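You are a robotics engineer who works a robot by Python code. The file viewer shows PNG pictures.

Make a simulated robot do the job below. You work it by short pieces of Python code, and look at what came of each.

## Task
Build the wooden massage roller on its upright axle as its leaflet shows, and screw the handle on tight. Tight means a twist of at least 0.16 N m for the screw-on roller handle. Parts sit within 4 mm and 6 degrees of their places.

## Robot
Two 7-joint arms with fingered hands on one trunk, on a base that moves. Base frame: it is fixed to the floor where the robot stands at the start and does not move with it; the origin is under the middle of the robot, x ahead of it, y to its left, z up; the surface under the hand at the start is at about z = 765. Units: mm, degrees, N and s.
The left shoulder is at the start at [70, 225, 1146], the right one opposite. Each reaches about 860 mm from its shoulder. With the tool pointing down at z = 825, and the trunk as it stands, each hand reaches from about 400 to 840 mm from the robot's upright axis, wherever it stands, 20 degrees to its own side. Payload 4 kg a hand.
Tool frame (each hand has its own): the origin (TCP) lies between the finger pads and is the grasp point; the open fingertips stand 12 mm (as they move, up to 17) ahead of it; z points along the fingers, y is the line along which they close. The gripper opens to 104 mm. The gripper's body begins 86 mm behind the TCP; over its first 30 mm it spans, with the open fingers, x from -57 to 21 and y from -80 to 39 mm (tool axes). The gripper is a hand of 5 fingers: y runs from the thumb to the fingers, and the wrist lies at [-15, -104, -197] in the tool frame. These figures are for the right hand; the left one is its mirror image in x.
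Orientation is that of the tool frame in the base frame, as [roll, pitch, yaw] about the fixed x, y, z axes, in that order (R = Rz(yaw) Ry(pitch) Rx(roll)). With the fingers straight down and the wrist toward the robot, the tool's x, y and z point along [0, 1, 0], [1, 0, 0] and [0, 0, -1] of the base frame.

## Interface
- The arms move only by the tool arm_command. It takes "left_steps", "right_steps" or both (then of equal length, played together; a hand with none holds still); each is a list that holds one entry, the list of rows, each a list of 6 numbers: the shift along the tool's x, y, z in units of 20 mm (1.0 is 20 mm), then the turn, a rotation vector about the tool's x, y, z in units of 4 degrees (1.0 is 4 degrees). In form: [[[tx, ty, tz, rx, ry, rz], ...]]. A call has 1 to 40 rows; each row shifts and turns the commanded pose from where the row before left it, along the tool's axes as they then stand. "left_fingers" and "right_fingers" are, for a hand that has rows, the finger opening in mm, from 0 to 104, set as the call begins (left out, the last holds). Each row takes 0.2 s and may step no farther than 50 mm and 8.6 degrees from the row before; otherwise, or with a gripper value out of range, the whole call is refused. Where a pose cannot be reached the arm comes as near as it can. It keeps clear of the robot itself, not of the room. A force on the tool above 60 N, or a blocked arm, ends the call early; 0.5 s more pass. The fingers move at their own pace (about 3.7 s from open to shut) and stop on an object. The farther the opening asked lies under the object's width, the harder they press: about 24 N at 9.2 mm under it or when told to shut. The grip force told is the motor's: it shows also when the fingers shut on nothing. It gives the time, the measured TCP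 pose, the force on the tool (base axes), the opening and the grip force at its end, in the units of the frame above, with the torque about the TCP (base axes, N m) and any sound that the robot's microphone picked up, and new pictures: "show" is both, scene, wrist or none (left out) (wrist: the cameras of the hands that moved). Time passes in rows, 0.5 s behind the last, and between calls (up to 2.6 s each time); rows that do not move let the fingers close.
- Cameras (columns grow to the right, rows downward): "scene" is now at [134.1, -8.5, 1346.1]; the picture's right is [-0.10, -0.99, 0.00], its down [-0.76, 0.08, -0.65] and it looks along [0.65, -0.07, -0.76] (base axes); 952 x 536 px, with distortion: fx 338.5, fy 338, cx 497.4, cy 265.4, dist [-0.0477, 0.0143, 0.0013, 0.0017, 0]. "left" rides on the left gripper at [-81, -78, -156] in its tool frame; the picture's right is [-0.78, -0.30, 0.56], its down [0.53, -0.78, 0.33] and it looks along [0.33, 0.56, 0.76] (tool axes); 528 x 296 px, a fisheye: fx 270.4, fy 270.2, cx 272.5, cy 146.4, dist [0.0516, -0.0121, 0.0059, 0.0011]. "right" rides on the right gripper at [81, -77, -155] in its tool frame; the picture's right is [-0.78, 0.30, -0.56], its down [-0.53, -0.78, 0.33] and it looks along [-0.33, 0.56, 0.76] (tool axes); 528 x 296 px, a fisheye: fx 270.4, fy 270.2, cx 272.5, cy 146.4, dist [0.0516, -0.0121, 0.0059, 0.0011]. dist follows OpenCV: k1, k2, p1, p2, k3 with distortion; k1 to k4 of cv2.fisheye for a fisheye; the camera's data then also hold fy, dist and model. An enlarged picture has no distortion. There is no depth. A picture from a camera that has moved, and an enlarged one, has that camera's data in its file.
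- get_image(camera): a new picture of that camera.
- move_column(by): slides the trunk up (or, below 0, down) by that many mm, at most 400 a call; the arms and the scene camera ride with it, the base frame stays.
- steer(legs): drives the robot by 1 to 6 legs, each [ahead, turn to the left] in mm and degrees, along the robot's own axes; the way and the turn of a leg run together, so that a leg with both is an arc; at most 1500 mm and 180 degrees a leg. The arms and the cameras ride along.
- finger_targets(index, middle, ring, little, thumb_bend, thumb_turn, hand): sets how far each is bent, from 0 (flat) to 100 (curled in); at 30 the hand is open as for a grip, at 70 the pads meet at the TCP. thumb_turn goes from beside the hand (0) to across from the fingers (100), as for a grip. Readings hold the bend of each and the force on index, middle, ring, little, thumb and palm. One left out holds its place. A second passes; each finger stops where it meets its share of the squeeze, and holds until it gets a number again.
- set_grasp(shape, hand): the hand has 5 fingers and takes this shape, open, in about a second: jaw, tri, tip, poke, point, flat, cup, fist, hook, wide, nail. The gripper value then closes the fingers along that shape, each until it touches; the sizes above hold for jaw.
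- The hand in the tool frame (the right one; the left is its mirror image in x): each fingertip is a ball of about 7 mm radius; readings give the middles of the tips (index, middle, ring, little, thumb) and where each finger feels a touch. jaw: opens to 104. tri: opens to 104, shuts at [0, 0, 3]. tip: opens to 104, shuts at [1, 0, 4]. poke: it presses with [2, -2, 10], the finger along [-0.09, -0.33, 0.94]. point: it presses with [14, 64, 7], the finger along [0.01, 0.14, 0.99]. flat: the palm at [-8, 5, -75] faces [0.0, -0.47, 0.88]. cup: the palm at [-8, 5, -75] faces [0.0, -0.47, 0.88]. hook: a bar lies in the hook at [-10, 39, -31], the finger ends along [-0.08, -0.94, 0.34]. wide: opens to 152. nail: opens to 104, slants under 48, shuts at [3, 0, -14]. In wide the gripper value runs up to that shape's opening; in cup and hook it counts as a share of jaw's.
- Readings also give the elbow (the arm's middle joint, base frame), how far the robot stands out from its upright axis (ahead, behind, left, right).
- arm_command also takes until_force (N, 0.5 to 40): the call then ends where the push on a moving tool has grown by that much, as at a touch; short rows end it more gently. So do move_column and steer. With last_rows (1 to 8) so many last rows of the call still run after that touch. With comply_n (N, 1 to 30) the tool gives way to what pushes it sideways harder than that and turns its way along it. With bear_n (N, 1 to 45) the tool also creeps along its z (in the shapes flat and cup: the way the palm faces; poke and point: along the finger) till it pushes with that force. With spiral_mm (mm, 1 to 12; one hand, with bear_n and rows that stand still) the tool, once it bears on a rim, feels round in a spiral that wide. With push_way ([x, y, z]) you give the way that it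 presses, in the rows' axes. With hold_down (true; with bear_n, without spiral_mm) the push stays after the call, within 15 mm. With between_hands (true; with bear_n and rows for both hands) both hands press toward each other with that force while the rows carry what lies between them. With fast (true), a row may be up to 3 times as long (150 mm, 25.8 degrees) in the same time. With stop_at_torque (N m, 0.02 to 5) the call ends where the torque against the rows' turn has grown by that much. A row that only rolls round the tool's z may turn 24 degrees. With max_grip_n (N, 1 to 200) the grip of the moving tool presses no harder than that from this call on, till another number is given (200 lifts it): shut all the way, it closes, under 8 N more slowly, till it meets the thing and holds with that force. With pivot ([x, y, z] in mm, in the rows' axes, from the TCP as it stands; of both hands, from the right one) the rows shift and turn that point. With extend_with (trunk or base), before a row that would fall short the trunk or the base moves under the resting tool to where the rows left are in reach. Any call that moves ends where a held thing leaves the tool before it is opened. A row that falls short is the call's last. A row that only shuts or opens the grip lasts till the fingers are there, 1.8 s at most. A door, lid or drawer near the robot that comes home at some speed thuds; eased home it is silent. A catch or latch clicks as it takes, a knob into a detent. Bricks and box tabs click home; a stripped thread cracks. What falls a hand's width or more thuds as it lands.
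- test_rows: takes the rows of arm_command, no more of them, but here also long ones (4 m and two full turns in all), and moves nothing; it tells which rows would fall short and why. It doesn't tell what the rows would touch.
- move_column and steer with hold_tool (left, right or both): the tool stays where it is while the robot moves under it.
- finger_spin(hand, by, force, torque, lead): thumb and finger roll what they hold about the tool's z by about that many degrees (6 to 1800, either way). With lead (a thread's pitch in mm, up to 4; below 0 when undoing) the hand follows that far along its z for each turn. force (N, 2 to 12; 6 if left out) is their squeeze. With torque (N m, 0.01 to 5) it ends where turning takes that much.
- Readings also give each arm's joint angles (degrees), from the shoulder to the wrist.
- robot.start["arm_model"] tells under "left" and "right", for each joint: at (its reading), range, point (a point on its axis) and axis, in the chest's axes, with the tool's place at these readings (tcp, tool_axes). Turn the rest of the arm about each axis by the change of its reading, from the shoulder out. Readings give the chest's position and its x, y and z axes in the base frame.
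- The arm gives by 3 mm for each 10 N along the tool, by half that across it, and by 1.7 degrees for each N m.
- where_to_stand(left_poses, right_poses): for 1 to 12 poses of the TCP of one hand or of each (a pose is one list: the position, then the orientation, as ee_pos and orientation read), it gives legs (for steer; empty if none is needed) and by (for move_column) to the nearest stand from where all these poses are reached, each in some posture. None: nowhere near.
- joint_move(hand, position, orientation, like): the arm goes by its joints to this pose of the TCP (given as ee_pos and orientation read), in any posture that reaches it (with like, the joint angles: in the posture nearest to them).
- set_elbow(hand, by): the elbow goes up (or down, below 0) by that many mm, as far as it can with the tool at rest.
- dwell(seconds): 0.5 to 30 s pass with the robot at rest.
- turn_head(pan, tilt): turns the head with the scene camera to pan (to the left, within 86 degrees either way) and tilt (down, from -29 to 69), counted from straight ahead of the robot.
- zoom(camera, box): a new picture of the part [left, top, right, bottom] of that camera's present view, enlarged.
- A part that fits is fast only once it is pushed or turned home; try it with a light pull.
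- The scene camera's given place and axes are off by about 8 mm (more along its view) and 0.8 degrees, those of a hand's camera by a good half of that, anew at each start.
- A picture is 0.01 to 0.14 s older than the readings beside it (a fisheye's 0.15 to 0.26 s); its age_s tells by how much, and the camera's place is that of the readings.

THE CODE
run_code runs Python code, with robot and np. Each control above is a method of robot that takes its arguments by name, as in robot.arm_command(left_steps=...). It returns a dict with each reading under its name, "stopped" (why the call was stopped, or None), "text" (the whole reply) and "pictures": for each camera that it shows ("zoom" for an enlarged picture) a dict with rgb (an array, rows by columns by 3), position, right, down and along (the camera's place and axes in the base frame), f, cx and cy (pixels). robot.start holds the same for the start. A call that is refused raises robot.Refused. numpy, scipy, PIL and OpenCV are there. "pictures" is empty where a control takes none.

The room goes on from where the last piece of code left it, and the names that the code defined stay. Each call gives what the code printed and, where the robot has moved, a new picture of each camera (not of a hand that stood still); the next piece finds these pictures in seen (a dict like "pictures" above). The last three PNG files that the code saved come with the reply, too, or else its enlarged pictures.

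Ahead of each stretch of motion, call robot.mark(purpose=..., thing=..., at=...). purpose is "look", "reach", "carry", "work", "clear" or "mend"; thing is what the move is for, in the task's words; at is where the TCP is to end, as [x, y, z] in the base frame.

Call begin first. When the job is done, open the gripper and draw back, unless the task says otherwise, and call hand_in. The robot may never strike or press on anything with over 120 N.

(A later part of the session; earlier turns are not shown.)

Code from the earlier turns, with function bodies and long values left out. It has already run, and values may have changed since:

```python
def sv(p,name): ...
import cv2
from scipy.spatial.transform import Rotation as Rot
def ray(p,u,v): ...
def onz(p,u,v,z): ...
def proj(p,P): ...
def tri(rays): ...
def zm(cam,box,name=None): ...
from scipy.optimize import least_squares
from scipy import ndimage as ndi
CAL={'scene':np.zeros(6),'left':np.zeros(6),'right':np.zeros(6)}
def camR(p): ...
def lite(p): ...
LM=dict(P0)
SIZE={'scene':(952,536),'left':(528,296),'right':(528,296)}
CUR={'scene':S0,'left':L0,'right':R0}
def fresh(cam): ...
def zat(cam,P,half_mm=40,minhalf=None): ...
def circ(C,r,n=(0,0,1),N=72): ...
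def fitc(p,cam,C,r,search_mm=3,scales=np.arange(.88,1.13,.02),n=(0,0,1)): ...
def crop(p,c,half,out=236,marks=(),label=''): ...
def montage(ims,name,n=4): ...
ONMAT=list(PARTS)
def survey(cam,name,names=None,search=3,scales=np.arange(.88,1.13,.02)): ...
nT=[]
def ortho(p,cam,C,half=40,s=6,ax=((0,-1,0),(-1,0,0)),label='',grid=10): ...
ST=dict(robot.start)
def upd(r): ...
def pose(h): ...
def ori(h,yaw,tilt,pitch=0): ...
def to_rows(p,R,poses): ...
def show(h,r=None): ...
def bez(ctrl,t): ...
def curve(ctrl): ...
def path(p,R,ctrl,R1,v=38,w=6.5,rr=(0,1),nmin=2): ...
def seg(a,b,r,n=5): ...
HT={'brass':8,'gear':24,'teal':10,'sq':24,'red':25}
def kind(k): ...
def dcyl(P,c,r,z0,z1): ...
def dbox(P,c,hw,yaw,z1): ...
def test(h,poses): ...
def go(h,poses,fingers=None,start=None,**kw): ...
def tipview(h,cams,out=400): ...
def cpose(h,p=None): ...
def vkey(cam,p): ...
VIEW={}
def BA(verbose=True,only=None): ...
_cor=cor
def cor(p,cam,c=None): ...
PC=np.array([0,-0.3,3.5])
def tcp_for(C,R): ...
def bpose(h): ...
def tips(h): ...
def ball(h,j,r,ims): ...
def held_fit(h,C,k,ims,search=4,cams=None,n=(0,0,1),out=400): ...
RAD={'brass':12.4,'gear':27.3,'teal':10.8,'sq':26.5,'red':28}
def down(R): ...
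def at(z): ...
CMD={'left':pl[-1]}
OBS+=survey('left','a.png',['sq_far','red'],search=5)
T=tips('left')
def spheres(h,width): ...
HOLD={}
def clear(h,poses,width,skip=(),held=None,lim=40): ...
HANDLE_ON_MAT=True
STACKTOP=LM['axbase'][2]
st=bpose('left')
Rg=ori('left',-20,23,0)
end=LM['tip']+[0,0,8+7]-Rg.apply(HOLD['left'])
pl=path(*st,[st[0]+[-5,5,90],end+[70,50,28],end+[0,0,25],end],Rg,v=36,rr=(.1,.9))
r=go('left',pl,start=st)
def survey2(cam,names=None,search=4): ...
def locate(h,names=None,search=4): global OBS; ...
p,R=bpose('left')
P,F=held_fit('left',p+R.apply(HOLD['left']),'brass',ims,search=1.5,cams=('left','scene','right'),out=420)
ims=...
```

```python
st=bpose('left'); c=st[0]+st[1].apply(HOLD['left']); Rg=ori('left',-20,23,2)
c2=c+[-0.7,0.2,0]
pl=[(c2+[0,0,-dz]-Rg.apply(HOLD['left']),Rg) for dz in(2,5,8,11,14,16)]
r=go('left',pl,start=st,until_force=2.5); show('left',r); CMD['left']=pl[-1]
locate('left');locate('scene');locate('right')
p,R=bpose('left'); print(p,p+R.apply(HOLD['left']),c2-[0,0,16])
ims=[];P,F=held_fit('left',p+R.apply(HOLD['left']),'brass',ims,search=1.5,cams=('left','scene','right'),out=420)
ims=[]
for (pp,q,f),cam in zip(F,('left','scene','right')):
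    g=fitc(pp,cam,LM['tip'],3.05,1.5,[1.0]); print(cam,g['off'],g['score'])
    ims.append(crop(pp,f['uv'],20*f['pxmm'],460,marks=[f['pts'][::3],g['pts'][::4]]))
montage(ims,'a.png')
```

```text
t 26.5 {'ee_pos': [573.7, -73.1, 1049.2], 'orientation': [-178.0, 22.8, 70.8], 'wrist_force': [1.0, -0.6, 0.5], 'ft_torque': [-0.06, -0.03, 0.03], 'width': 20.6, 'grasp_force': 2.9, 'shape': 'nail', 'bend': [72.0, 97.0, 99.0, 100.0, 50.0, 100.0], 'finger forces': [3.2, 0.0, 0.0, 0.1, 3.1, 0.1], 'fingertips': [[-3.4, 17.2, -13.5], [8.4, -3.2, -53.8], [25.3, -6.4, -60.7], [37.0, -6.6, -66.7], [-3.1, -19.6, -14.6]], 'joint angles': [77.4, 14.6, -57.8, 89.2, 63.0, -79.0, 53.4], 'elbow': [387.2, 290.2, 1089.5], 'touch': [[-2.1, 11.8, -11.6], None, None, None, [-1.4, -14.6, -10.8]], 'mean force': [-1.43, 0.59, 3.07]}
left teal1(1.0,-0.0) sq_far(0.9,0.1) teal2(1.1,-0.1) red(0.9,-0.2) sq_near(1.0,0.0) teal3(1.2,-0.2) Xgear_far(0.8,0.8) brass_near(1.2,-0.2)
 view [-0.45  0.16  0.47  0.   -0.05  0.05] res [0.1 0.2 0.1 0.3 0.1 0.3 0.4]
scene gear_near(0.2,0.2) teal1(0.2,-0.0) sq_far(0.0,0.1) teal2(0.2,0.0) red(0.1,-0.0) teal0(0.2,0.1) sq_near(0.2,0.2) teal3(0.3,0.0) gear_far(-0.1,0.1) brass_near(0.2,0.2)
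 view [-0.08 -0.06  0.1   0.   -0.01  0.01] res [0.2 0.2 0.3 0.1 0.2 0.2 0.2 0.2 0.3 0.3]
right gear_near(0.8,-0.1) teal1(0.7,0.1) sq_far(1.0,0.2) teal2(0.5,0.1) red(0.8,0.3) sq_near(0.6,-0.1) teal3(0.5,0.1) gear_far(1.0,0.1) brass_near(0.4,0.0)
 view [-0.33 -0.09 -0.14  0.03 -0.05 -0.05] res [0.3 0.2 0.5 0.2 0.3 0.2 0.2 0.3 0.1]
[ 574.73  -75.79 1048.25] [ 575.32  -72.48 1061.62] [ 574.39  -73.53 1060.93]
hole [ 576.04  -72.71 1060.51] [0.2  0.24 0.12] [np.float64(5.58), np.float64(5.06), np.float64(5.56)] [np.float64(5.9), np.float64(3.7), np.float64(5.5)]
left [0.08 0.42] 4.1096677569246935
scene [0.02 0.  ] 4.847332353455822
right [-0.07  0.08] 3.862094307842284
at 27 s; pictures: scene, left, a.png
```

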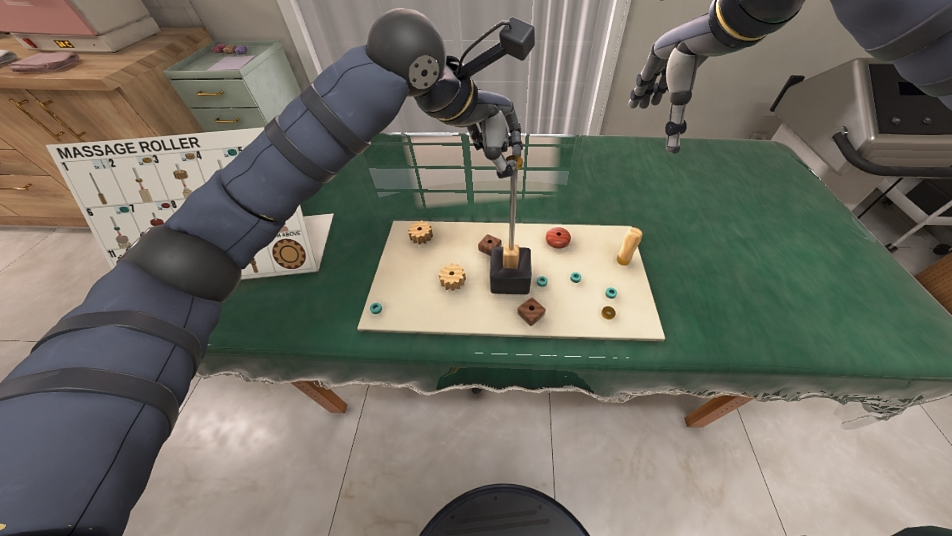

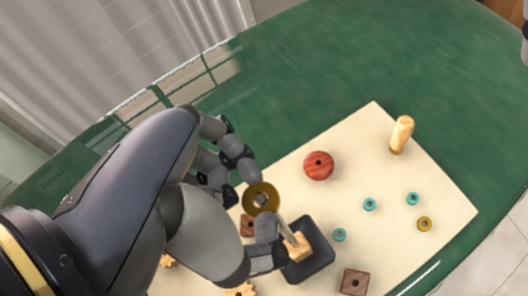

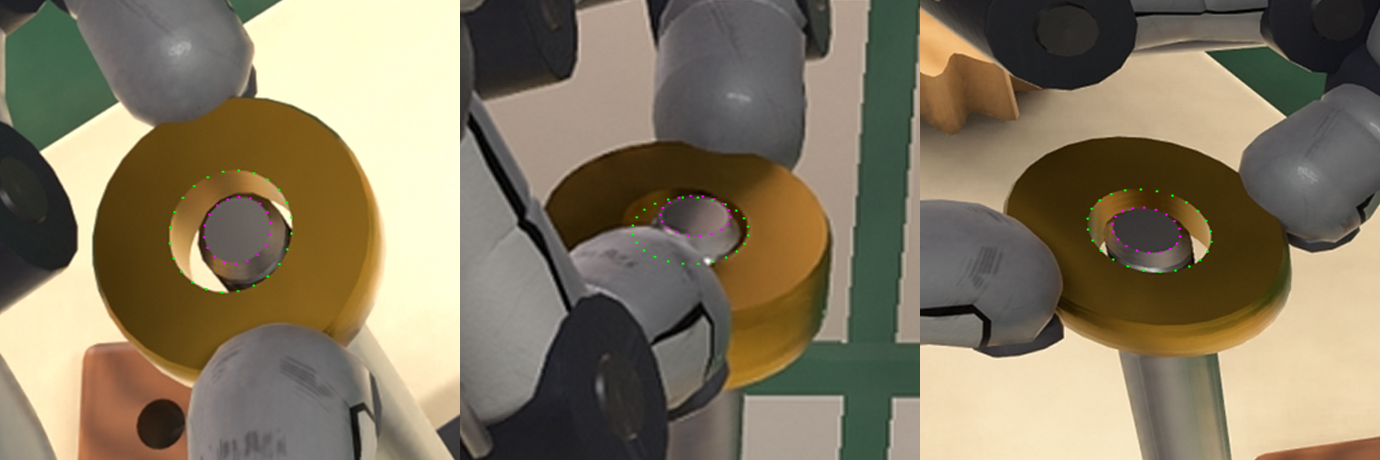

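```python
st=bpose('left'); Rg=st[1]; c=st[0]+Rg.apply(HOLD['left']); c2=c+[-0.8,-0.6,0]
seat=LM['axbase'][2]+7.8
zs=list(c[2]-np.array([3,6,9,12,16]))+list(np.linspace(c[2]-16,seat+8,9)[1:])+list(seat+np.array([5,3,1.5,0,-1.5,-3,-4]))
pl=[(np.r_[c2[:2],z]-Rg.apply(HOLD['left']),Rg) for z in zs]
print(clear('left',pl,22),test('left',pl))
r=go('left',pl,start=st,until_force=2.5); show('left',r)
locate('left');locate('scene')
p,R=bpose('left'); print(p,p+R.apply(HOLD['left']),seat)
def look(P,cams,half=35,out=460,name='a.png'):
    ims=[]
    for cam in cams:
        fresh(cam); pp=zat(cam,P,half*1.1)
        if pp is None: continue
        q=cor(pp,cam); c=proj(q,P)[0]; m=proj(q,circ(P,half,np.array(P)-q['position'],12))
        ims.append(crop(pp,c,np.linalg.norm(m-c,axis=1).mean(),out,label=cam))
    montage(ims,name)
look(p+R.apply(HOLD['left']),('left','scene','right'))
```

```text
{'axle': 4, 'stand': 34, 'grip': -3} every row is in reach
STOPPED: stopped in row 18 (left hand): the force on the tool changed by as much as was asked; the commanded pose now lies on the row's line, as far along as the tool got
t 35.5 {'ee_pos': [571.7, -75.5, 865.4], 'orientation': [-177.9, 22.7, 70.8], 'wrist_force': [-0.4, 0.2, 1.7], 'ft_torque': [-0.01, -0.02, -0.01], 'width': 20.4, 'grasp_force': 3.1, 'shape': 'nail', 'bend': [72.0, 97.0, 99.0, 100.0, 50.0, 100.0], 'finger forces': [3.7, 0.0, 0.0, 0.0, 4.4, 0.0], 'fingertips': [[-3.4, 17.2, -13.5], [8.4, -3.2, -53.8], [25.3, -6.4, -60.7], [37.0, -6.6, -66.7], [-3.1, -19.6, -14.6]], 'joint angles': [59.8, 17.0, -66.0, 88.2, 50.1, -61.9, 51.3], 'elbow': [352.2, 304.7, 990.3], 'touch': [[-2.4, 12.6, -12.0], None, None, None, [-0.8, -13.7, -10.5]], 'mean force': [-1.43, 0.59, 3.07]}
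left teal1(0.7,0.5) Xsq_far(1.2,-2.5) teal2(0.8,0.4) red(0.6,0.4) sq_near(0.8,0.6) teal3(0.9,0.2) Xgear_far(3.6,0.1) brass_near(0.9,0.3)
 view [-0.45 -0.3   0.55  0.04 -0.03  0.04] res [0.1 0.1 0.3 0.3 0.3 0.2]
scene gear_near(0.3,0.1) teal1(0.2,-0.1) Xsq_far(-0.7,0.2) teal2(0.2,-0.0) red(0.2,-0.1) teal0(0.2,0.0) sq_near(0.3,0.1) teal3(0.3,-0.1) Xgear_far(3.9,0.2) brass_near(0.3,0.0)
 view [-0.08 -0.01  0.03 -0.   -0.01  0.01] res [0.2 0.2 0.1 0.2 0.  0.1 0.2 0.2]
[573.37 -77.05 864.87] [573.95 -73.74 878.23] 877.1533328639317
at 36 s; pictures: scene, left, a.png
```

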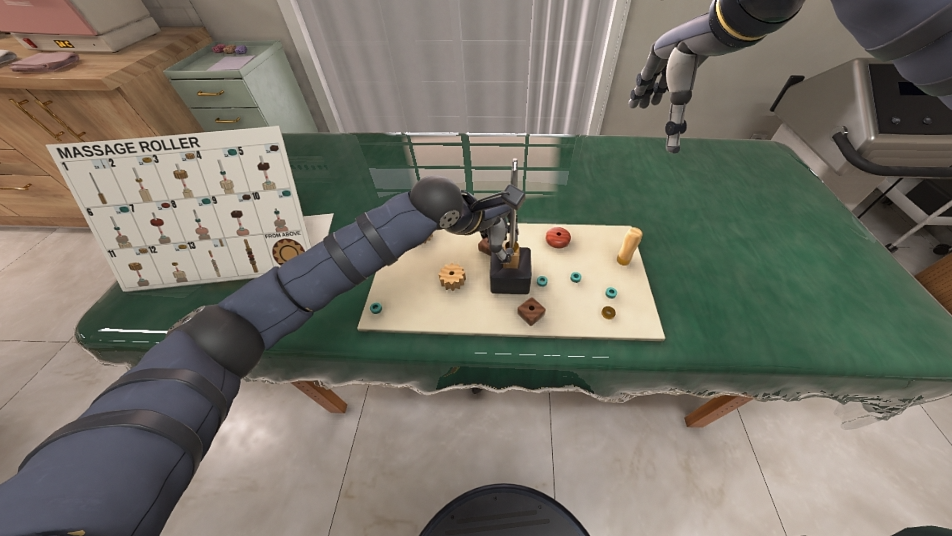

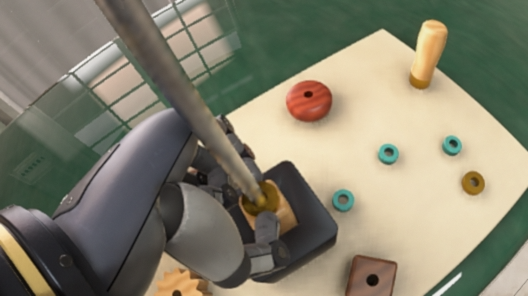

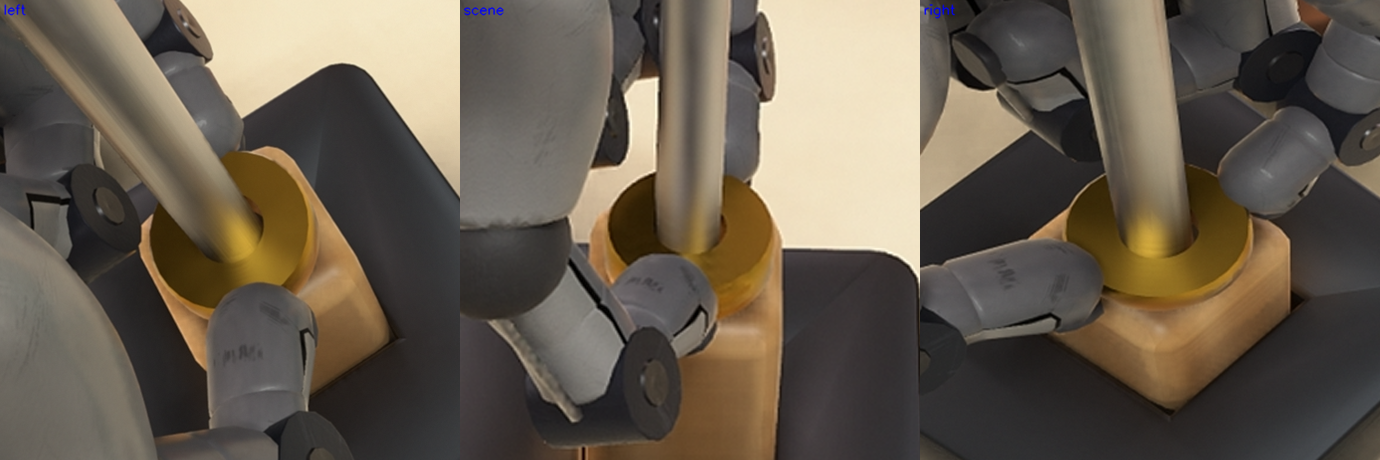

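```python
def outline(k,a,N=240):
    t=np.linspace(0,2*np.pi,N,endpoint=False)
    if k=='gear': r=24.4+2.8*np.cos(12*t)
    else: r=np.minimum(19.0/np.maximum(abs(np.cos(t)),abs(np.sin(t))),25)
    t=t+np.radians(a); return np.c_[r*np.cos(t),r*np.sin(t),0*t]
def fitang(cam,C,k,ims=None):
    p=zat(cam,C,40); q=cor(p,cam); img=ndi.gaussian_filter(p['rgb'].astype(float),(1.3,1.3,0)); gy,gx=[g.astype(np.float32) for g in np.gradient(img,axis=(0,1))]
    best=(-1,)
    for a in (np.arange(-15,15,.25) if k=='gear' else np.arange(-45,45,.25)):
      for s in((1,) if k=='gear' else (.96,.98,1,1.02,1.04)):
        uv=proj(q,C+outline(k,a)*s).astype(np.float32); T=np.roll(uv,-1,0)-np.roll(uv,1,0); Nn=np.c_[T[:,1],-T[:,0]]; Nn/=np.linalg.norm(Nn,axis=1)[:,None]
        g=cv2.remap(gx,uv[None,:,0],uv[None,:,1],1)[0]*Nn[:,:1]+cv2.remap(gy,uv[None,:,0],uv[None,:,1],1)[0]*Nn[:,1:]
        v=np.sqrt(np.linalg.norm(g,axis=1)).mean()
        if v>best[0]: best=(v,a,uv)
    if ims is not None:
        c=proj(q,C)[0]; ims.append(crop(p,c,1.4*np.linalg.norm(best[2]-c,axis=1).max(),300,marks=[best[2][::3]],label='%s %.1f'%(cam,best[1])))
    return best[1]
BA(False,only=['tip','axbase','gear_near'])
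ANG={'gear_near':fitang('scene',LM['gear_near'],'gear')}; print(ANG)
HT={'brass':7.8,'gear':23.6,'teal':9.8,'sq':23.6,'red':24}
robot.mark(purpose='clear',thing='brass washer',at=[588,-35,875])
st=bpose('left')
r=go('left',[st]*2,38,start=st); show('left',r)
Rg=ori('left',ANG['gear_near']-15,23,-1)
hov=LM['gear_near']+[0,0,22]-Rg.apply(PC)
out=np.array([np.sin(np.radians(20)),np.cos(np.radians(20)),0])
pl=path(*st,[st[0]+out*30+[0,0,12],np.r_[hov[:2],st[0][2]+12],hov],Rg,v=26,rr=(.2,.9))
print(len(pl),clear('left',pl,38),clear('left',pl[3:],100),test('left',pl))
robot.mark(purpose='reach',thing='ribbed wooden wheel',at=[round(float(x),1) for x in hov-[0,0,32]])
r=go('left',pl,90,start=st); show('left',r); CMD['left']=pl[-1]
r=upd(robot.set_grasp(shape='tip',hand='left'))
locate('left');locate('scene',ONMAT+['tip']);locate('right',ONMAT+['tip'])
print(bpose('left')[0],hov)
```

```text
axbase [574.97 -73.1  869.28] +- [1.19 0.91 3.84] err [0.8 0.9 0.6]
gear_near [582.48  47.07 800.74] +- [0.62 0.51 1.21] err [0.1 0.  0.  0.1 0.1 0.1 0.1]
tip [ 575.05  -73.16 1062.53] +- [0.79 0.42 1.05] err [0. 0. 0.]
{'gear_near': np.float64(-1.75)}
t 37.1 {'ee_pos': [571.8, -75.8, 865.0], 'orientation': [-177.9, 22.7, 70.8], 'wrist_force': [0.2, 0.7, 0.4], 'ft_torque': [0.02, 0.0, 0.0], 'width': 38.8, 'grasp_force': 0.1, 'shape': 'nail', 'bend': [66.0, 93.0, 95.0, 96.0, 45.0, 100.0], 'finger forces': [0.1, 0.1, 0.0, 0.0, 0.1, 0.0], 'fingertips': [[-1.6, 26.0, -13.9], [8.9, -3.6, -47.1], [25.0, -7.0, -54.9], [35.8, -7.6, -62.3], [-1.7, -27.3, -14.5]], 'joint angles': [59.8, 17.0, -66.0, 88.1, 50.0, -61.8, 51.3], 'elbow': [352.2, 304.7, 990.3], 'touch': [[-2.4, 12.6, -12.0], None, None, None, [-0.8, -13.7, -10.5]], 'mean force': [-0.06, 0.24, 0.6]}
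9 {'axle': 13, 'grip': 8, 'gear_near': 30} {'gear_near': 40} every row is in reach
t 39.3 {'ee_pos': [583.7, 49.9, 824.9], 'orientation': [179.3, 22.9, 72.9], 'wrist_force': [0.2, -0.4, 1.0], 'ft_torque': [-0.02, -0.01, -0.02], 'width': 89.6, 'grasp_force': 0.1, 'shape': 'nail', 'bend': [34.0, 93.0, 95.0, 96.0, 37.0, 98.0], 'finger forces': [0.0, 0.0, 0.0, 0.1, 0.1, 0.1], 'fingertips': [[0.3, 52.0, 4.5], [8.9, -3.6, -47.1], [25.0, -7.0, -54.9], [35.8, -7.6, -62.3], [0.7, -53.3, 3.4]], 'joint angles': [52.0, 34.3, -62.3, 94.2, 53.8, -52.6, 43.2], 'elbow': [300.8, 394.9, 978.6], 'touch': [[-2.4, 12.6, -12.0], None, None, None, [-0.8, -13.7, -10.5]], 'mean force': [-0.06, 0.24, 0.6]}
left gear_near(0.2,0.9) Xteal1(4.2,-4.2) sq_far(-0.1,0.9) teal2(-0.1,0.5) red(-0.2,0.8) sq_near(0.1,0.5) Xgear_far(-2.6,-4.0)
 view [-0.1  -0.72 -0.03  0.04  0.01  0.06] res [0.4 0.4 0.4 0.2 0.2]
scene gear_near(0.1,0.0) teal1(0.0,-0.1) sq_far(-0.1,0.1) teal2(0.1,-0.0) red(0.0,-0.1) teal0(0.1,-0.0) sq_near(0.1,-0.1) teal3(0.1,-0.1) Xgear_far(-4.1,1.6) brass_near(0.1,0.0) tip(0.5,-0.0)
 view [-0.29  0.02 -0.04 -0.    0.01 -0.01] res [0.1 0.2 0.4 0.1 0.2 0.1 0.2 0.2 0.  1. ]
right gear_near(0.1,0.1) teal1(0.1,0.1) sq_far(0.2,0.1) teal2(0.1,0.1) red(0.1,0.2) sq_near(0.1,-0.0) teal3(0.1,0.0) gear_far(0.0,-0.0) brass_near(0.1,0.0) tip(0.5,0.5)
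 view [-0.51 -0.61 -0.67 -0.01  0.01 -0.07] res [0.2 0.  0.2 0.1 0.1 0.6 0.1 0.5 0.2 1. ]
[584.35  48.46 825.59] [583.11  48.31 825.97]
at 40 s; pictures: scene, left, 312_zoom.png, 313_zoom.png, 314_zoom.png
```

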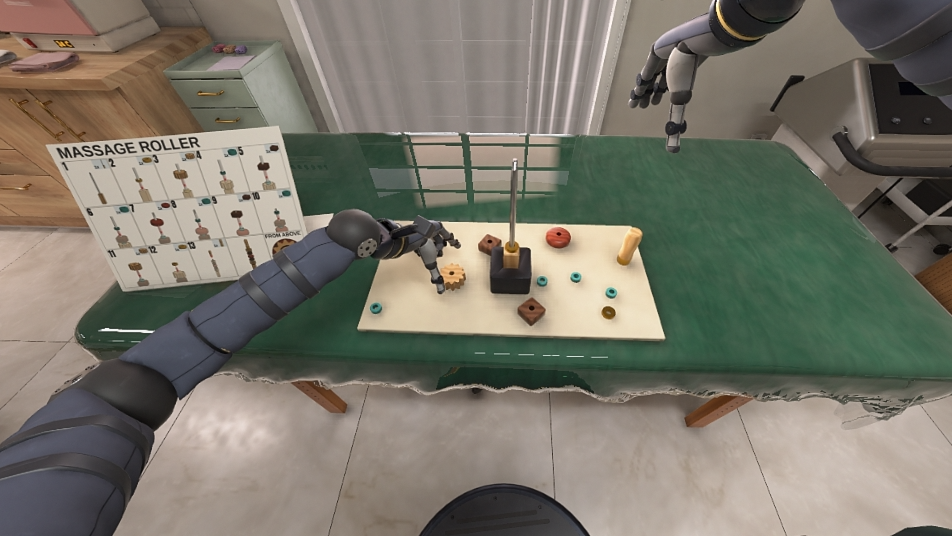

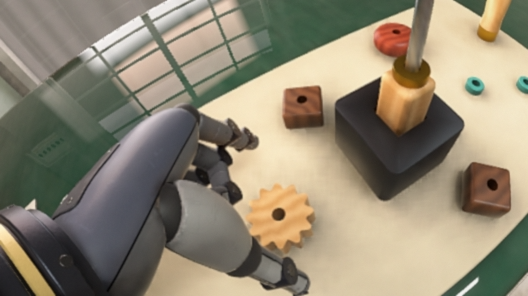

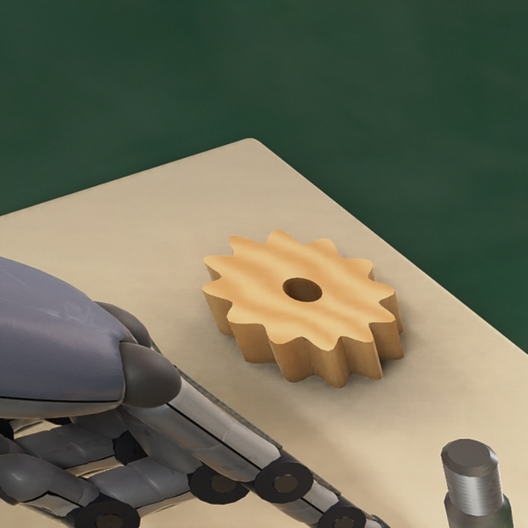

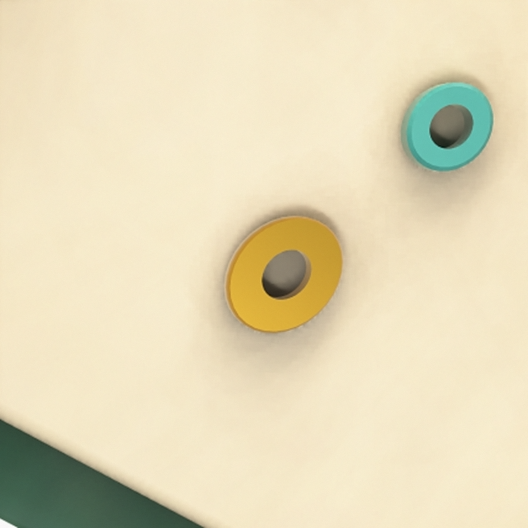

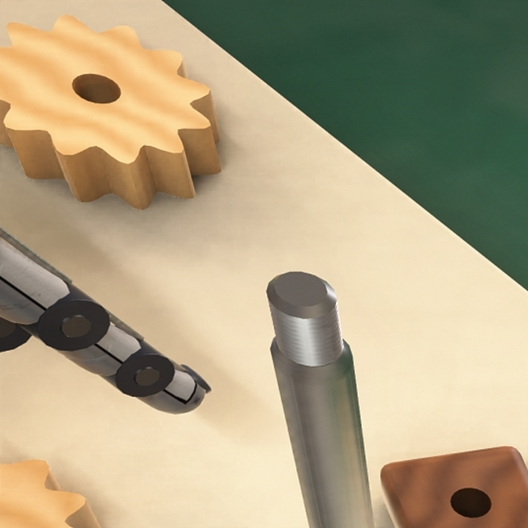

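```python
OBS=[o for o in OBS if o[0]!='tip']+nT
def findtip(cams):
    global TIP
    rays=[]
    for cam in cams:
        pp=zat(cam,TIP,22)
        if pp is None: continue
        g=fitc(pp,cam,TIP,3.05,4,[1.0]); print(' tip',cam,g['off'],round(g['score'],1))
        if g['score']>3.3: rays.append(ray(cor(pp,cam),*g['uv']))
    pts=[o+d*(LM['tip'][2]-o[2])/d[2] for o,d in rays]; print(' tip',np.array(pts))
    if pts: TIP=np.mean(pts,0)
TIP=LM['tip'].copy()
locate('scene');locate('right');findtip(['scene','right'])
st=bpose('left'); Rg=ori('left',ANG['gear_near']-15,23,-0.6)
g=LM['gear_near']+[0,0,-9]-Rg.apply(PC)
pl=path(*st,[g+[0,0,15],g],Rg,v=10); print(len(pl),clear('left',pl,90)); pl+=[pl[-1]]*(11-len(pl))
r=go('left',pl,0,start=st,max_grip_n=8); show('left',r); CMD['left']=pl[-1]
ONMAT.remove('gear_near'); locate('left'); locate('scene')
print(tips('left'),bpose('left')[0],g)
ims=[];P,F=held_fit('left',LM['gear_near'],'gear',ims,out=480); montage(ims,'a.png')
```

```text
scene gear_near(-0.0,0.1) teal1(-0.1,-0.1) sq_far(-0.2,0.2) teal2(-0.1,0.0) red(-0.1,-0.1) teal0(-0.0,-0.0) sq_near(-0.1,-0.0) teal3(0.0,-0.1) Xgear_far(-4.1,1.6) brass_near(0.1,0.0)
 view [-0.02  0.04 -0.   -0.   -0.    0.01] res [0.1 0.1 0.3 0.1 0.1 0.2 0.1 0.1 0.2]
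right gear_near(-0.1,-0.1) teal1(-0.0,-0.0) sq_far(-0.1,-0.1) teal2(-0.0,0.0) red(0.0,0.0) sq_near(-0.0,-0.1) teal3(0.0,0.0) gear_far(-0.0,-0.1) brass_near(0.0,0.1)
 view [-0.26 -0.07 -0.14  0.02 -0.04 -0.03] res [0.1 0.1 0.1 0.2 0.3 0.3 0.1 0.2 0.1]
 tip scene [0.5 0. ] 7.3
 tip right [0.38 0.41] 4.7
 tip [[ 574.99  -73.66 1062.53]
 [ 574.81  -73.8  1062.53]]
6 {'gear_near': 15, 'sq_far': 38}
t 42.8 {'ee_pos': [582.3, 49.4, 796.8], 'orientation': [179.3, 22.9, 73.0], 'wrist_force': [0.0, 0.2, -0.8], 'ft_torque': [0.0, -0.02, -0.05], 'width': 73.9, 'grasp_force': 8.2, 'shape': 'tip', 'bend': [36.0, 94.0, 96.0, 97.0, 49.0, 100.0], 'finger forces': [0.0, 0.1, 0.0, 0.0, 0.1, 0.0], 'fingertips': [[-0.1, 48.1, 5.0], [8.7, -2.8, -48.4], [25.8, -6.6, -57.3], [37.0, -7.9, -63.7], [-1.5, -30.6, 2.7]], 'joint angles': [49.4, 33.7, -62.9, 91.9, 52.2, -49.3, 42.0], 'elbow': [294.8, 395.0, 967.0], 'touch': [[-2.4, 12.6, -12.0], None, None, None, [-0.8, -13.7, -10.5]], 'mean force': [-0.26, 0.14, 0.26]}
left Xteal1(-4.1,3.9) sq_far(-0.2,-0.0) teal2(0.5,-0.2) red(0.2,-0.2) sq_near(0.6,0.1) Xgear_far(-3.2,-1.9)
 view [ 0.17 -0.03  0.79  0.03 -0.01  0.02] res [0.4 0.2 0.3 0.5]
scene teal1(0.1,-0.1) sq_far(-0.0,0.1) teal2(0.1,0.0) red(0.1,-0.0) teal0(0.1,-0.1) sq_near(0.1,-0.0) teal3(0.1,0.1) gear_far(0.1,0.1) brass_near(0.1,0.0)
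 view [-0.02  0.01 -0.    0.   -0.01  0.  ] res [0.2 0.3 0.  0.1 0.2 0.1 0.2 0.1 0.1]
[[628.37  33.26 791.66]
 [552.9   55.66 793.44]] [582.87  49.15 795.68] [583.13  48.31 794.96]
hole [591.67  46.34 787.74] [0.75 0.75] [np.float64(5.39), np.float64(5.2)] [np.float64(6.8), np.float64(2.2)]
at 43 s; pictures: scene, left, a.png
```

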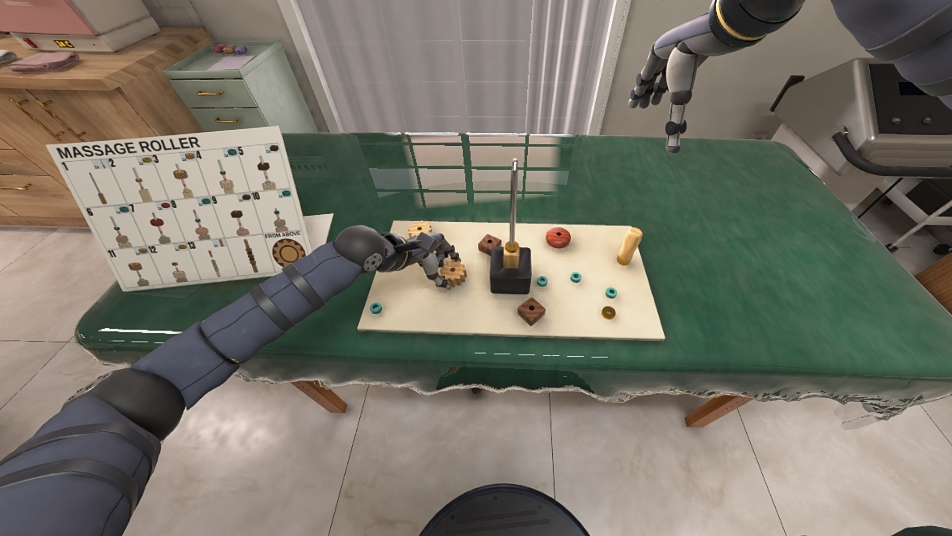

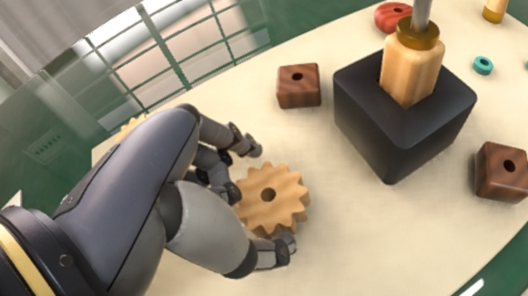

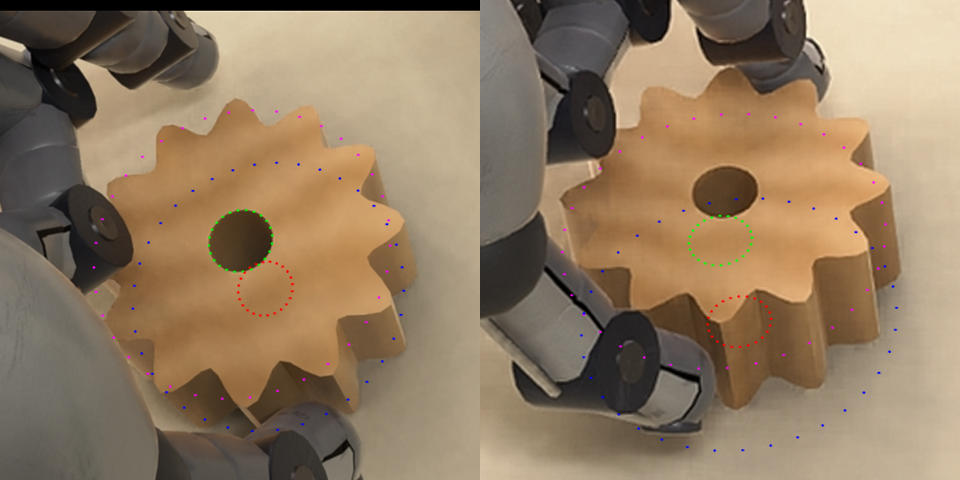

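```python
print(robot.get_image(camera='left')['text'][:400])
r=upd(robot.dwell(seconds=0.5)); show('left',r)
locate('left'); locate('scene')
T=tips('left'); print(T)
ims=[];P,F=held_fit('left',np.r_[T.mean(0)[:2],LM['gear_near'][2]],'gear',ims,search=6,out=480); montage(ims,'a.png')
```

```text
taken
t 43.5 {'ee_pos': [582.4, 49.4, 796.7], 'orientation': [179.3, 22.9, 73.0], 'wrist_force': [0.2, 0.3, -0.4], 'ft_torque': [-0.02, -0.01, 0.0], 'width': 58.8, 'grasp_force': 8.8, 'shape': 'tip', 'bend': [43.0, 99.0, 100.0, 100.0, 55.0, 100.0], 'finger forces': [3.2, 0.1, 0.1, 0.0, 3.3, 0.0], 'fingertips': [[-0.4, 40.6, 4.9], [9.5, -3.3, -55.6], [24.6, -8.0, -63.0], [36.1, -6.7, -68.0], [-0.3, -24.5, 1.4]], 'joint angles': [49.4, 33.7, -62.9, 91.9, 52.2, -49.3, 42.0], 'elbow': [294.8, 395.0, 967.0], 'touch': [[-0.2, 36.2, 5.2], None, None, None, [0.0, -17.6, 2.0]], 'mean force': [-0.29, 0.06, -0.01]}
left Xteal1(1.7,1.9) sq_far(-0.0,-0.1) teal2(0.6,-0.3) red(0.3,-0.2) sq_near(0.8,0.1) Xgear_far(-3.3,-1.8)
 view [ 0.08  0.    0.83  0.03 -0.01  0.02] res [0.4 0.2 0.4 0.5]
scene teal1(-0.0,-0.0) sq_far(-0.1,0.2) teal2(0.0,0.1) red(0.0,0.0) teal0(0.0,-0.1) sq_near(0.0,0.0) teal3(0.1,0.1) gear_far(0.0,0.1) brass_near(0.1,0.1)
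 view [-0.02  0.04  0.01 -0.   -0.    0.  ] res [0.2 0.3 0.  0.1 0.2 0.1 0.2 0.1 0.2]
[[621.26  35.24 791.63]
 [559.34  55.47 794.09]]
hole [591.29  45.28 802.63] [0.04 0.04] [np.float64(5.47), np.float64(5.53)] [np.float64(7.3), np.float64(7.5)]
at 43 s; pictures: scene, left, a.png
```

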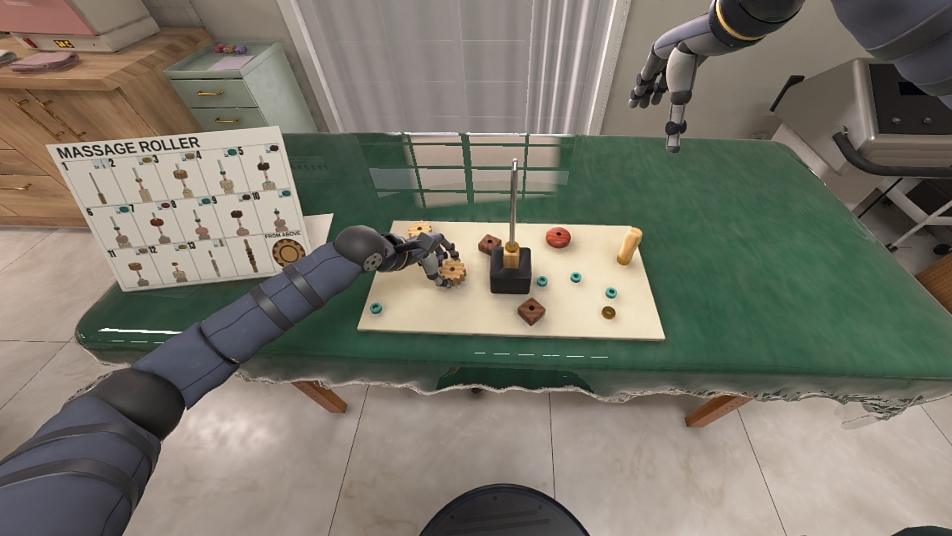

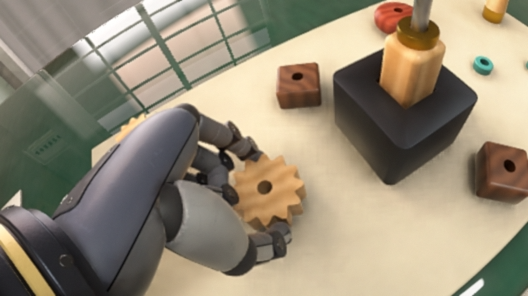

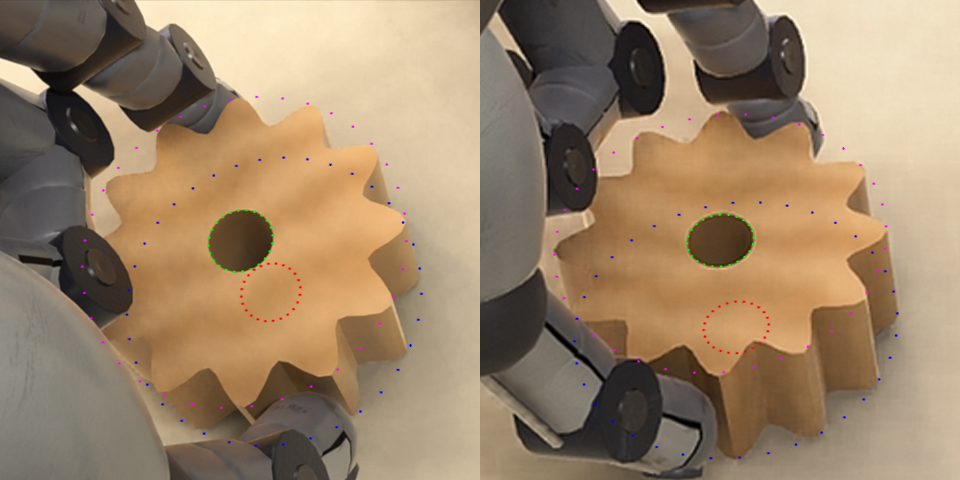

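```python
from scipy.spatial import ConvexHull
SH={'brass':[12.4,7.8],'teal':[10.8,9.8,1.0],'gear':[24.4,2.8],'sq':[19.5,23.6,3.0],'red':[28,24,14],'handle':None}
_fs=np.array([[np.cos(a)*np.cos(b),np.sin(a)*np.cos(b),np.sin(b)] for a in np.linspace(0,2*np.pi,16,endpoint=False) for b in np.linspace(-np.pi/2,np.pi/2,9)])
def rev(prof,N=72): return np.vstack([circ([0,0,z],r,N=N) for r,z in prof])
def cloud(k,s):
    if k=='brass': return rev([(s[0],0),(s[0],-s[1])])
    if k=='teal': return rev([(s[0]-s[2],0),(s[0],-s[2]),(s[0],-s[1]+s[2]),(s[0]-s[2],-s[1])])
    if k=='sq': return np.vstack([np.array([x*(s[0]-s[2]),y*(s[0]-s[2]),z])+s[2]*_fs for x in(-1,1) for y in(-1,1) for z in(-s[2],-s[1]+s[2])])
    if k=='red': return rev([(s[0]-s[2]+s[2]*np.cos(t),-s[1]/2+s[1]/2*np.sin(t)) for t in np.linspace(-np.pi/2,np.pi/2,21)],48)
def mpts(k,s):
    L=[circ([0,0,0],5.48,N=48),circ([0,0,-HT[k]],5.48,N=48)]
    if k=='gear':
        t=np.linspace(0,2*np.pi,192,endpoint=False); r=s[0]+s[1]*np.cos(12*t); L.append(np.c_[r*np.cos(t),r*np.sin(t),0*t])
    if k=='brass': L.append(circ([0,0,0],s[0],N=72))
    c=cloud(k,s); return L,c
def hand_spheres(h):
    T=np.array(ST[h+'_fingertips']); S=spheres(h,T[0,1]-T[4,1]-14); off=(T[0,1]+T[4,1])/2
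    S[:22,1]+=off*np.clip((S[:22,2]+80)/70,0,1); p,R=bpose(h); return p+R.apply(S[:,:3]),S[:,3]
def fitpose(k,C,Rp,cams,h=None,shape=False,fixtilt=False,ims=None,out=440,steps=(2.5,1.5,1,.6,.5),label=''):
    V=[]
    for cam in cams:
        pp=zat(cam,C-[0,0,HT[k]/2],RAD[k]+16)
        if pp is None: continue
        img=ndi.gaussian_filter(pp['rgb'].astype(float),(1,1,0)); gy,gx=[g.astype(np.float32) for g in np.gradient(img,axis=(0,1))]
        V.append((pp,cor(pp,cam),gx,gy,cam))
    s0=np.array(SH[k],float); nv=len(V); x=np.zeros(6+2*nv+len(s0)); C=np.array(C,float)
    HS=hand_spheres(h) if h else None
    def allp(x):
        L,c=mpts(k,s0+x[6+2*nv:]); A=np.vstack(L+([c] if c is not None else []))
        return C+x[:3]+(Rot.from_rotvec(np.radians(x[3:6]))*Rp).apply(A),[len(l) for l in L],c is not None
    for srch in steps:
        A,ns,hull=allp(x); M=[]
        for j,(pp,q,gx,gy,cam) in enumerate(V):
            pxmm=q['f']/((C-q['position'])@q['along']); uv=proj(q,A)+x[6+2*j:8+2*j]*pxmm
            I0=[];I1=[];TT=[];o=0
            for li,n in enumerate(ns):
                i=np.arange(n)
                if li==1:
                    poly=uv[:48].astype(np.float32); i=np.array([a for a in i if cv2.pointPolygonTest(poly,tuple(map(float,uv[o+a])),True)>0.8*pxmm],int)
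                I0+=list(o+i);I1+=list(o+(i+1)%n);TT+=[.5]*len(i);o+=n
            if hull:
                hv=ConvexHull(uv[o:]).vertices+o; nx=np.roll(hv,-1); ln=np.linalg.norm(uv[nx]-uv[hv],axis=1); cs=np.r_[0,np.cumsum(ln)]
                ss=np.linspace(0,cs[-1],140,endpoint=False); e=np.searchsorted(cs,ss,'right')-1
                I0+=list(hv[e]);I1+=list(nx[e]);TT+=list((ss-cs[e])/ln[e])
            I0=np.array(I0);I1=np.array(I1);TT=np.array(TT)[:,None]
            u=uv[I0]*(1-TT)+uv[I1]*TT; t=uv[I1]-uv[I0]; N=np.c_[t[:,1],-t[:,0]]; N/=np.linalg.norm(N,axis=1)[:,None]
            ok=np.ones(len(u),bool)
            if HS is not None:
                X=A[I0]*(1-TT)+A[I1]*TT-q['position']; dd=np.linalg.norm(X,axis=1); X/=dd[:,None]; S_=HS[0]-q['position']; al=X@S_.T
                d2=(S_**2).sum(1)[None]-al**2; ok=~((d2<(HS[1]+1)**2)&(al<dd[:,None]+4)).any(1)
            g=np.arange(-srch*pxmm,srch*pxmm,.25); pts=(u[:,None]+g[None,:,None]*N[:,None]).astype(np.float32)
            G=np.linalg.norm(cv2.remap(gx,pts[...,0],pts[...,1],1)*N[:,None,0,None]+cv2.remap(gy,pts[...,0],pts[...,1],1)*N[:,None,1,None],axis=2)
            b=G.argmax(1); m=G.max(1); ok&=(m>4)&(b>0)&(b<len(g)-1)
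            M.append((I0[ok],I1[ok],TT[ok],N[ok],pts[np.arange(len(b)),b][ok],np.sqrt(np.minimum(m[ok],20)/20),pxmm))
        def res(x):
            A,_,_=allp(x); r=[]
            for j,((pp,q,_,_,_),(I0,I1,TT,N,E,w,pxmm)) in enumerate(zip(V,M)):
                if len(I0)==0: continue
                u=proj(q,A[I0]*(1-TT)+A[I1]*TT)+x[6+2*j:8+2*j]*pxmm; e=((u-E)*N).sum(1)/pxmm; c=srch/3
                r.append(w*np.sign(e)*c*np.sqrt(np.log1p((e/c)**2))/0.4)
            r+=[x[:3]/8,x[3:5]/(0.01 if fixtilt else 10),x[5:6]/(20 if k in('gear','sq') else .1),x[6:6+2*nv]/0.4,x[6+2*nv:]/(3 if shape else .001)]
            return np.concatenate(r)
        sol=least_squares(res,x,method='lm'); x=sol.x
    sd=np.sqrt(np.diag(np.linalg.inv(sol.jac.T@sol.jac)))
    Rn=Rot.from_rotvec(np.radians(x[3:6]))*Rp; n=Rn.apply([0,0,1]); ex=Rn.apply([1,0,0])
    print(k,label,'C',C+x[:3],'lean(x,y)',np.degrees(n[:2]),'+-',sd[3:5],'ang %.1f'%np.degrees(np.arctan2(ex[1],ex[0])),'offs',x[6:6+2*nv],('shape',s0+x[6+2*nv:]) if shape else '')
    if shape: SH[k]=list(s0+x[6+2*nv:])
    if ims is not None:
        A,_,_=allp(x)
        for j,((pp,q,_,_,cam),(I0,I1,TT,N,E,w,pxmm)) in enumerate(zip(V,M)):
            cc=C+x[:3]-[0,0,HT[k]/2]; c=proj(q,cc)[0]; hw=np.linalg.norm(proj(q,circ(cc,RAD[k]+15,cc-q['position'],12))-c,axis=1).mean()
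            mk=[(proj(q,A[I0]*(1-TT)+A[I1]*TT)+x[6+2*j:8+2*j]*pxmm)[::2]] if len(I0) else []
            ims.append(crop(pp,c,hw,out,marks=mk+[proj(q,circ(TIP,3.05,N=16))],label=cam))
    return C+x[:3],Rn
def Rz(a): return Rot.from_euler('z',a,degrees=True)
locate('right'); ims=[]
ANG['sq_near']=35.5;ANG['sq_far']=-37;ANG['gear_far']=-7.5
for k,cams in(('sq_near',('scene','right','left')),('red',('scene','right','left')),('teal2',('scene','right','left')),('brass_near',('scene','right')),('gear_far',('right',))):
    fitpose(kind(k),LM[k],Rz(ANG.get(k,0)),cams,shape=True,fixtilt=True)
    c,Rn=fitpose(kind(k),LM[k],Rz(ANG.get(k,0)),cams,ims=ims,out=280)
montage(ims,'a.png'); ims=[]
Ch,Rh=fitpose('gear',P,Rz(-1.75),('left','scene','right'),'left',ims=ims); montage(ims,'b.png')
```

```text
right teal1(-0.0,0.0) sq_far(-0.0,-0.0) teal2(-0.1,0.1) red(-0.0,0.1) sq_near(-0.1,-0.1) teal3(-0.1,0.0) gear_far(-0.0,-0.1) brass_near(-0.0,0.0)
 view [-0.27 -0.04 -0.05  0.02 -0.03 -0.03] res [0.1 0.1 0.2 0.3 0.4 0.1 0.2 0.1]
sq  C [ 482.65 -101.04  800.85] lean(x,y) [ 0. -0.] +- [0.01 0.01] ang 34.7 offs [ 0.04  0.   -0.14 -0.16 -0.04  0.04] ('shape', array([19.49, 24.41,  3.13]))
sq  C [ 482.66 -101.05  800.89] lean(x,y) [ 0.06 -0.71] +- [0.22 0.21] ang 34.8 offs [ 0.1   0.02  0.01 -0.09 -0.02 -0.02] 
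red  C [ 668.54 -193.95  800.6 ] lean(x,y) [-0. -0.] +- [0.01 0.01] ang 0.0 offs [-0.03 -0.11  0.04  0.06 -0.08  0.12] ('shape', array([28.14, 23.21,  8.36]))
red  C [ 668.63 -194.04  800.47] lean(x,y) [-0.11 -0.5 ] +- [0.28 0.24] ang 0.0 offs [-0.01 -0.13  0.02  0.08 -0.06  0.11] 
teal  C [ 558.25 -207.88  786.86] lean(x,y) [0. 0.] +- [0.01 0.01] ang 0.0 offs [ 0.11  0.07  0.11 -0.02 -0.15  0.12] ('shape', array([10.85, 10.77,  0.97]))
teal  C [ 558.29 -207.89  786.8 ] lean(x,y) [0.29 0.27] +- [0.43 0.45] ang -0.0 offs [ 0.1   0.04  0.09 -0.02 -0.12  0.11] 
brass  C [ 468.16 -250.02  785.01] lean(x,y) [ 0. -0.] +- [0.01 0.01] ang 0.0 offs [-0.05  0.12  0.14 -0.09] ('shape', array([12.52,  7.61]))
brass  C [ 468.16 -250.    785.07] lean(x,y) [0.51 0.11] +- [0.5  0.46] ang -0.0 offs [-0.05  0.13  0.15 -0.13] 
gear  C [721.64 119.34 798.9 ] lean(x,y) [ 0. -0.] +- [0.01 0.01] ang -7.8 offs [-0.02  0.02] ('shape', array([24.64,  2.85]))
gear  C [721.82 119.58 798.49] lean(x,y) [ 0.08 -0.19] +- [0.3 0.3] ang -7.7 offs [-0.01 -0.  ] 
gear  C [592.1   45.26 801.47] lean(x,y) [-1.15  0.62] +- [0.26 0.24] ang -2.6 offs [ 0.    0.   -0.19 -0.11  0.03  0.29]
at 43 s; pictures: a.png, b.png
```

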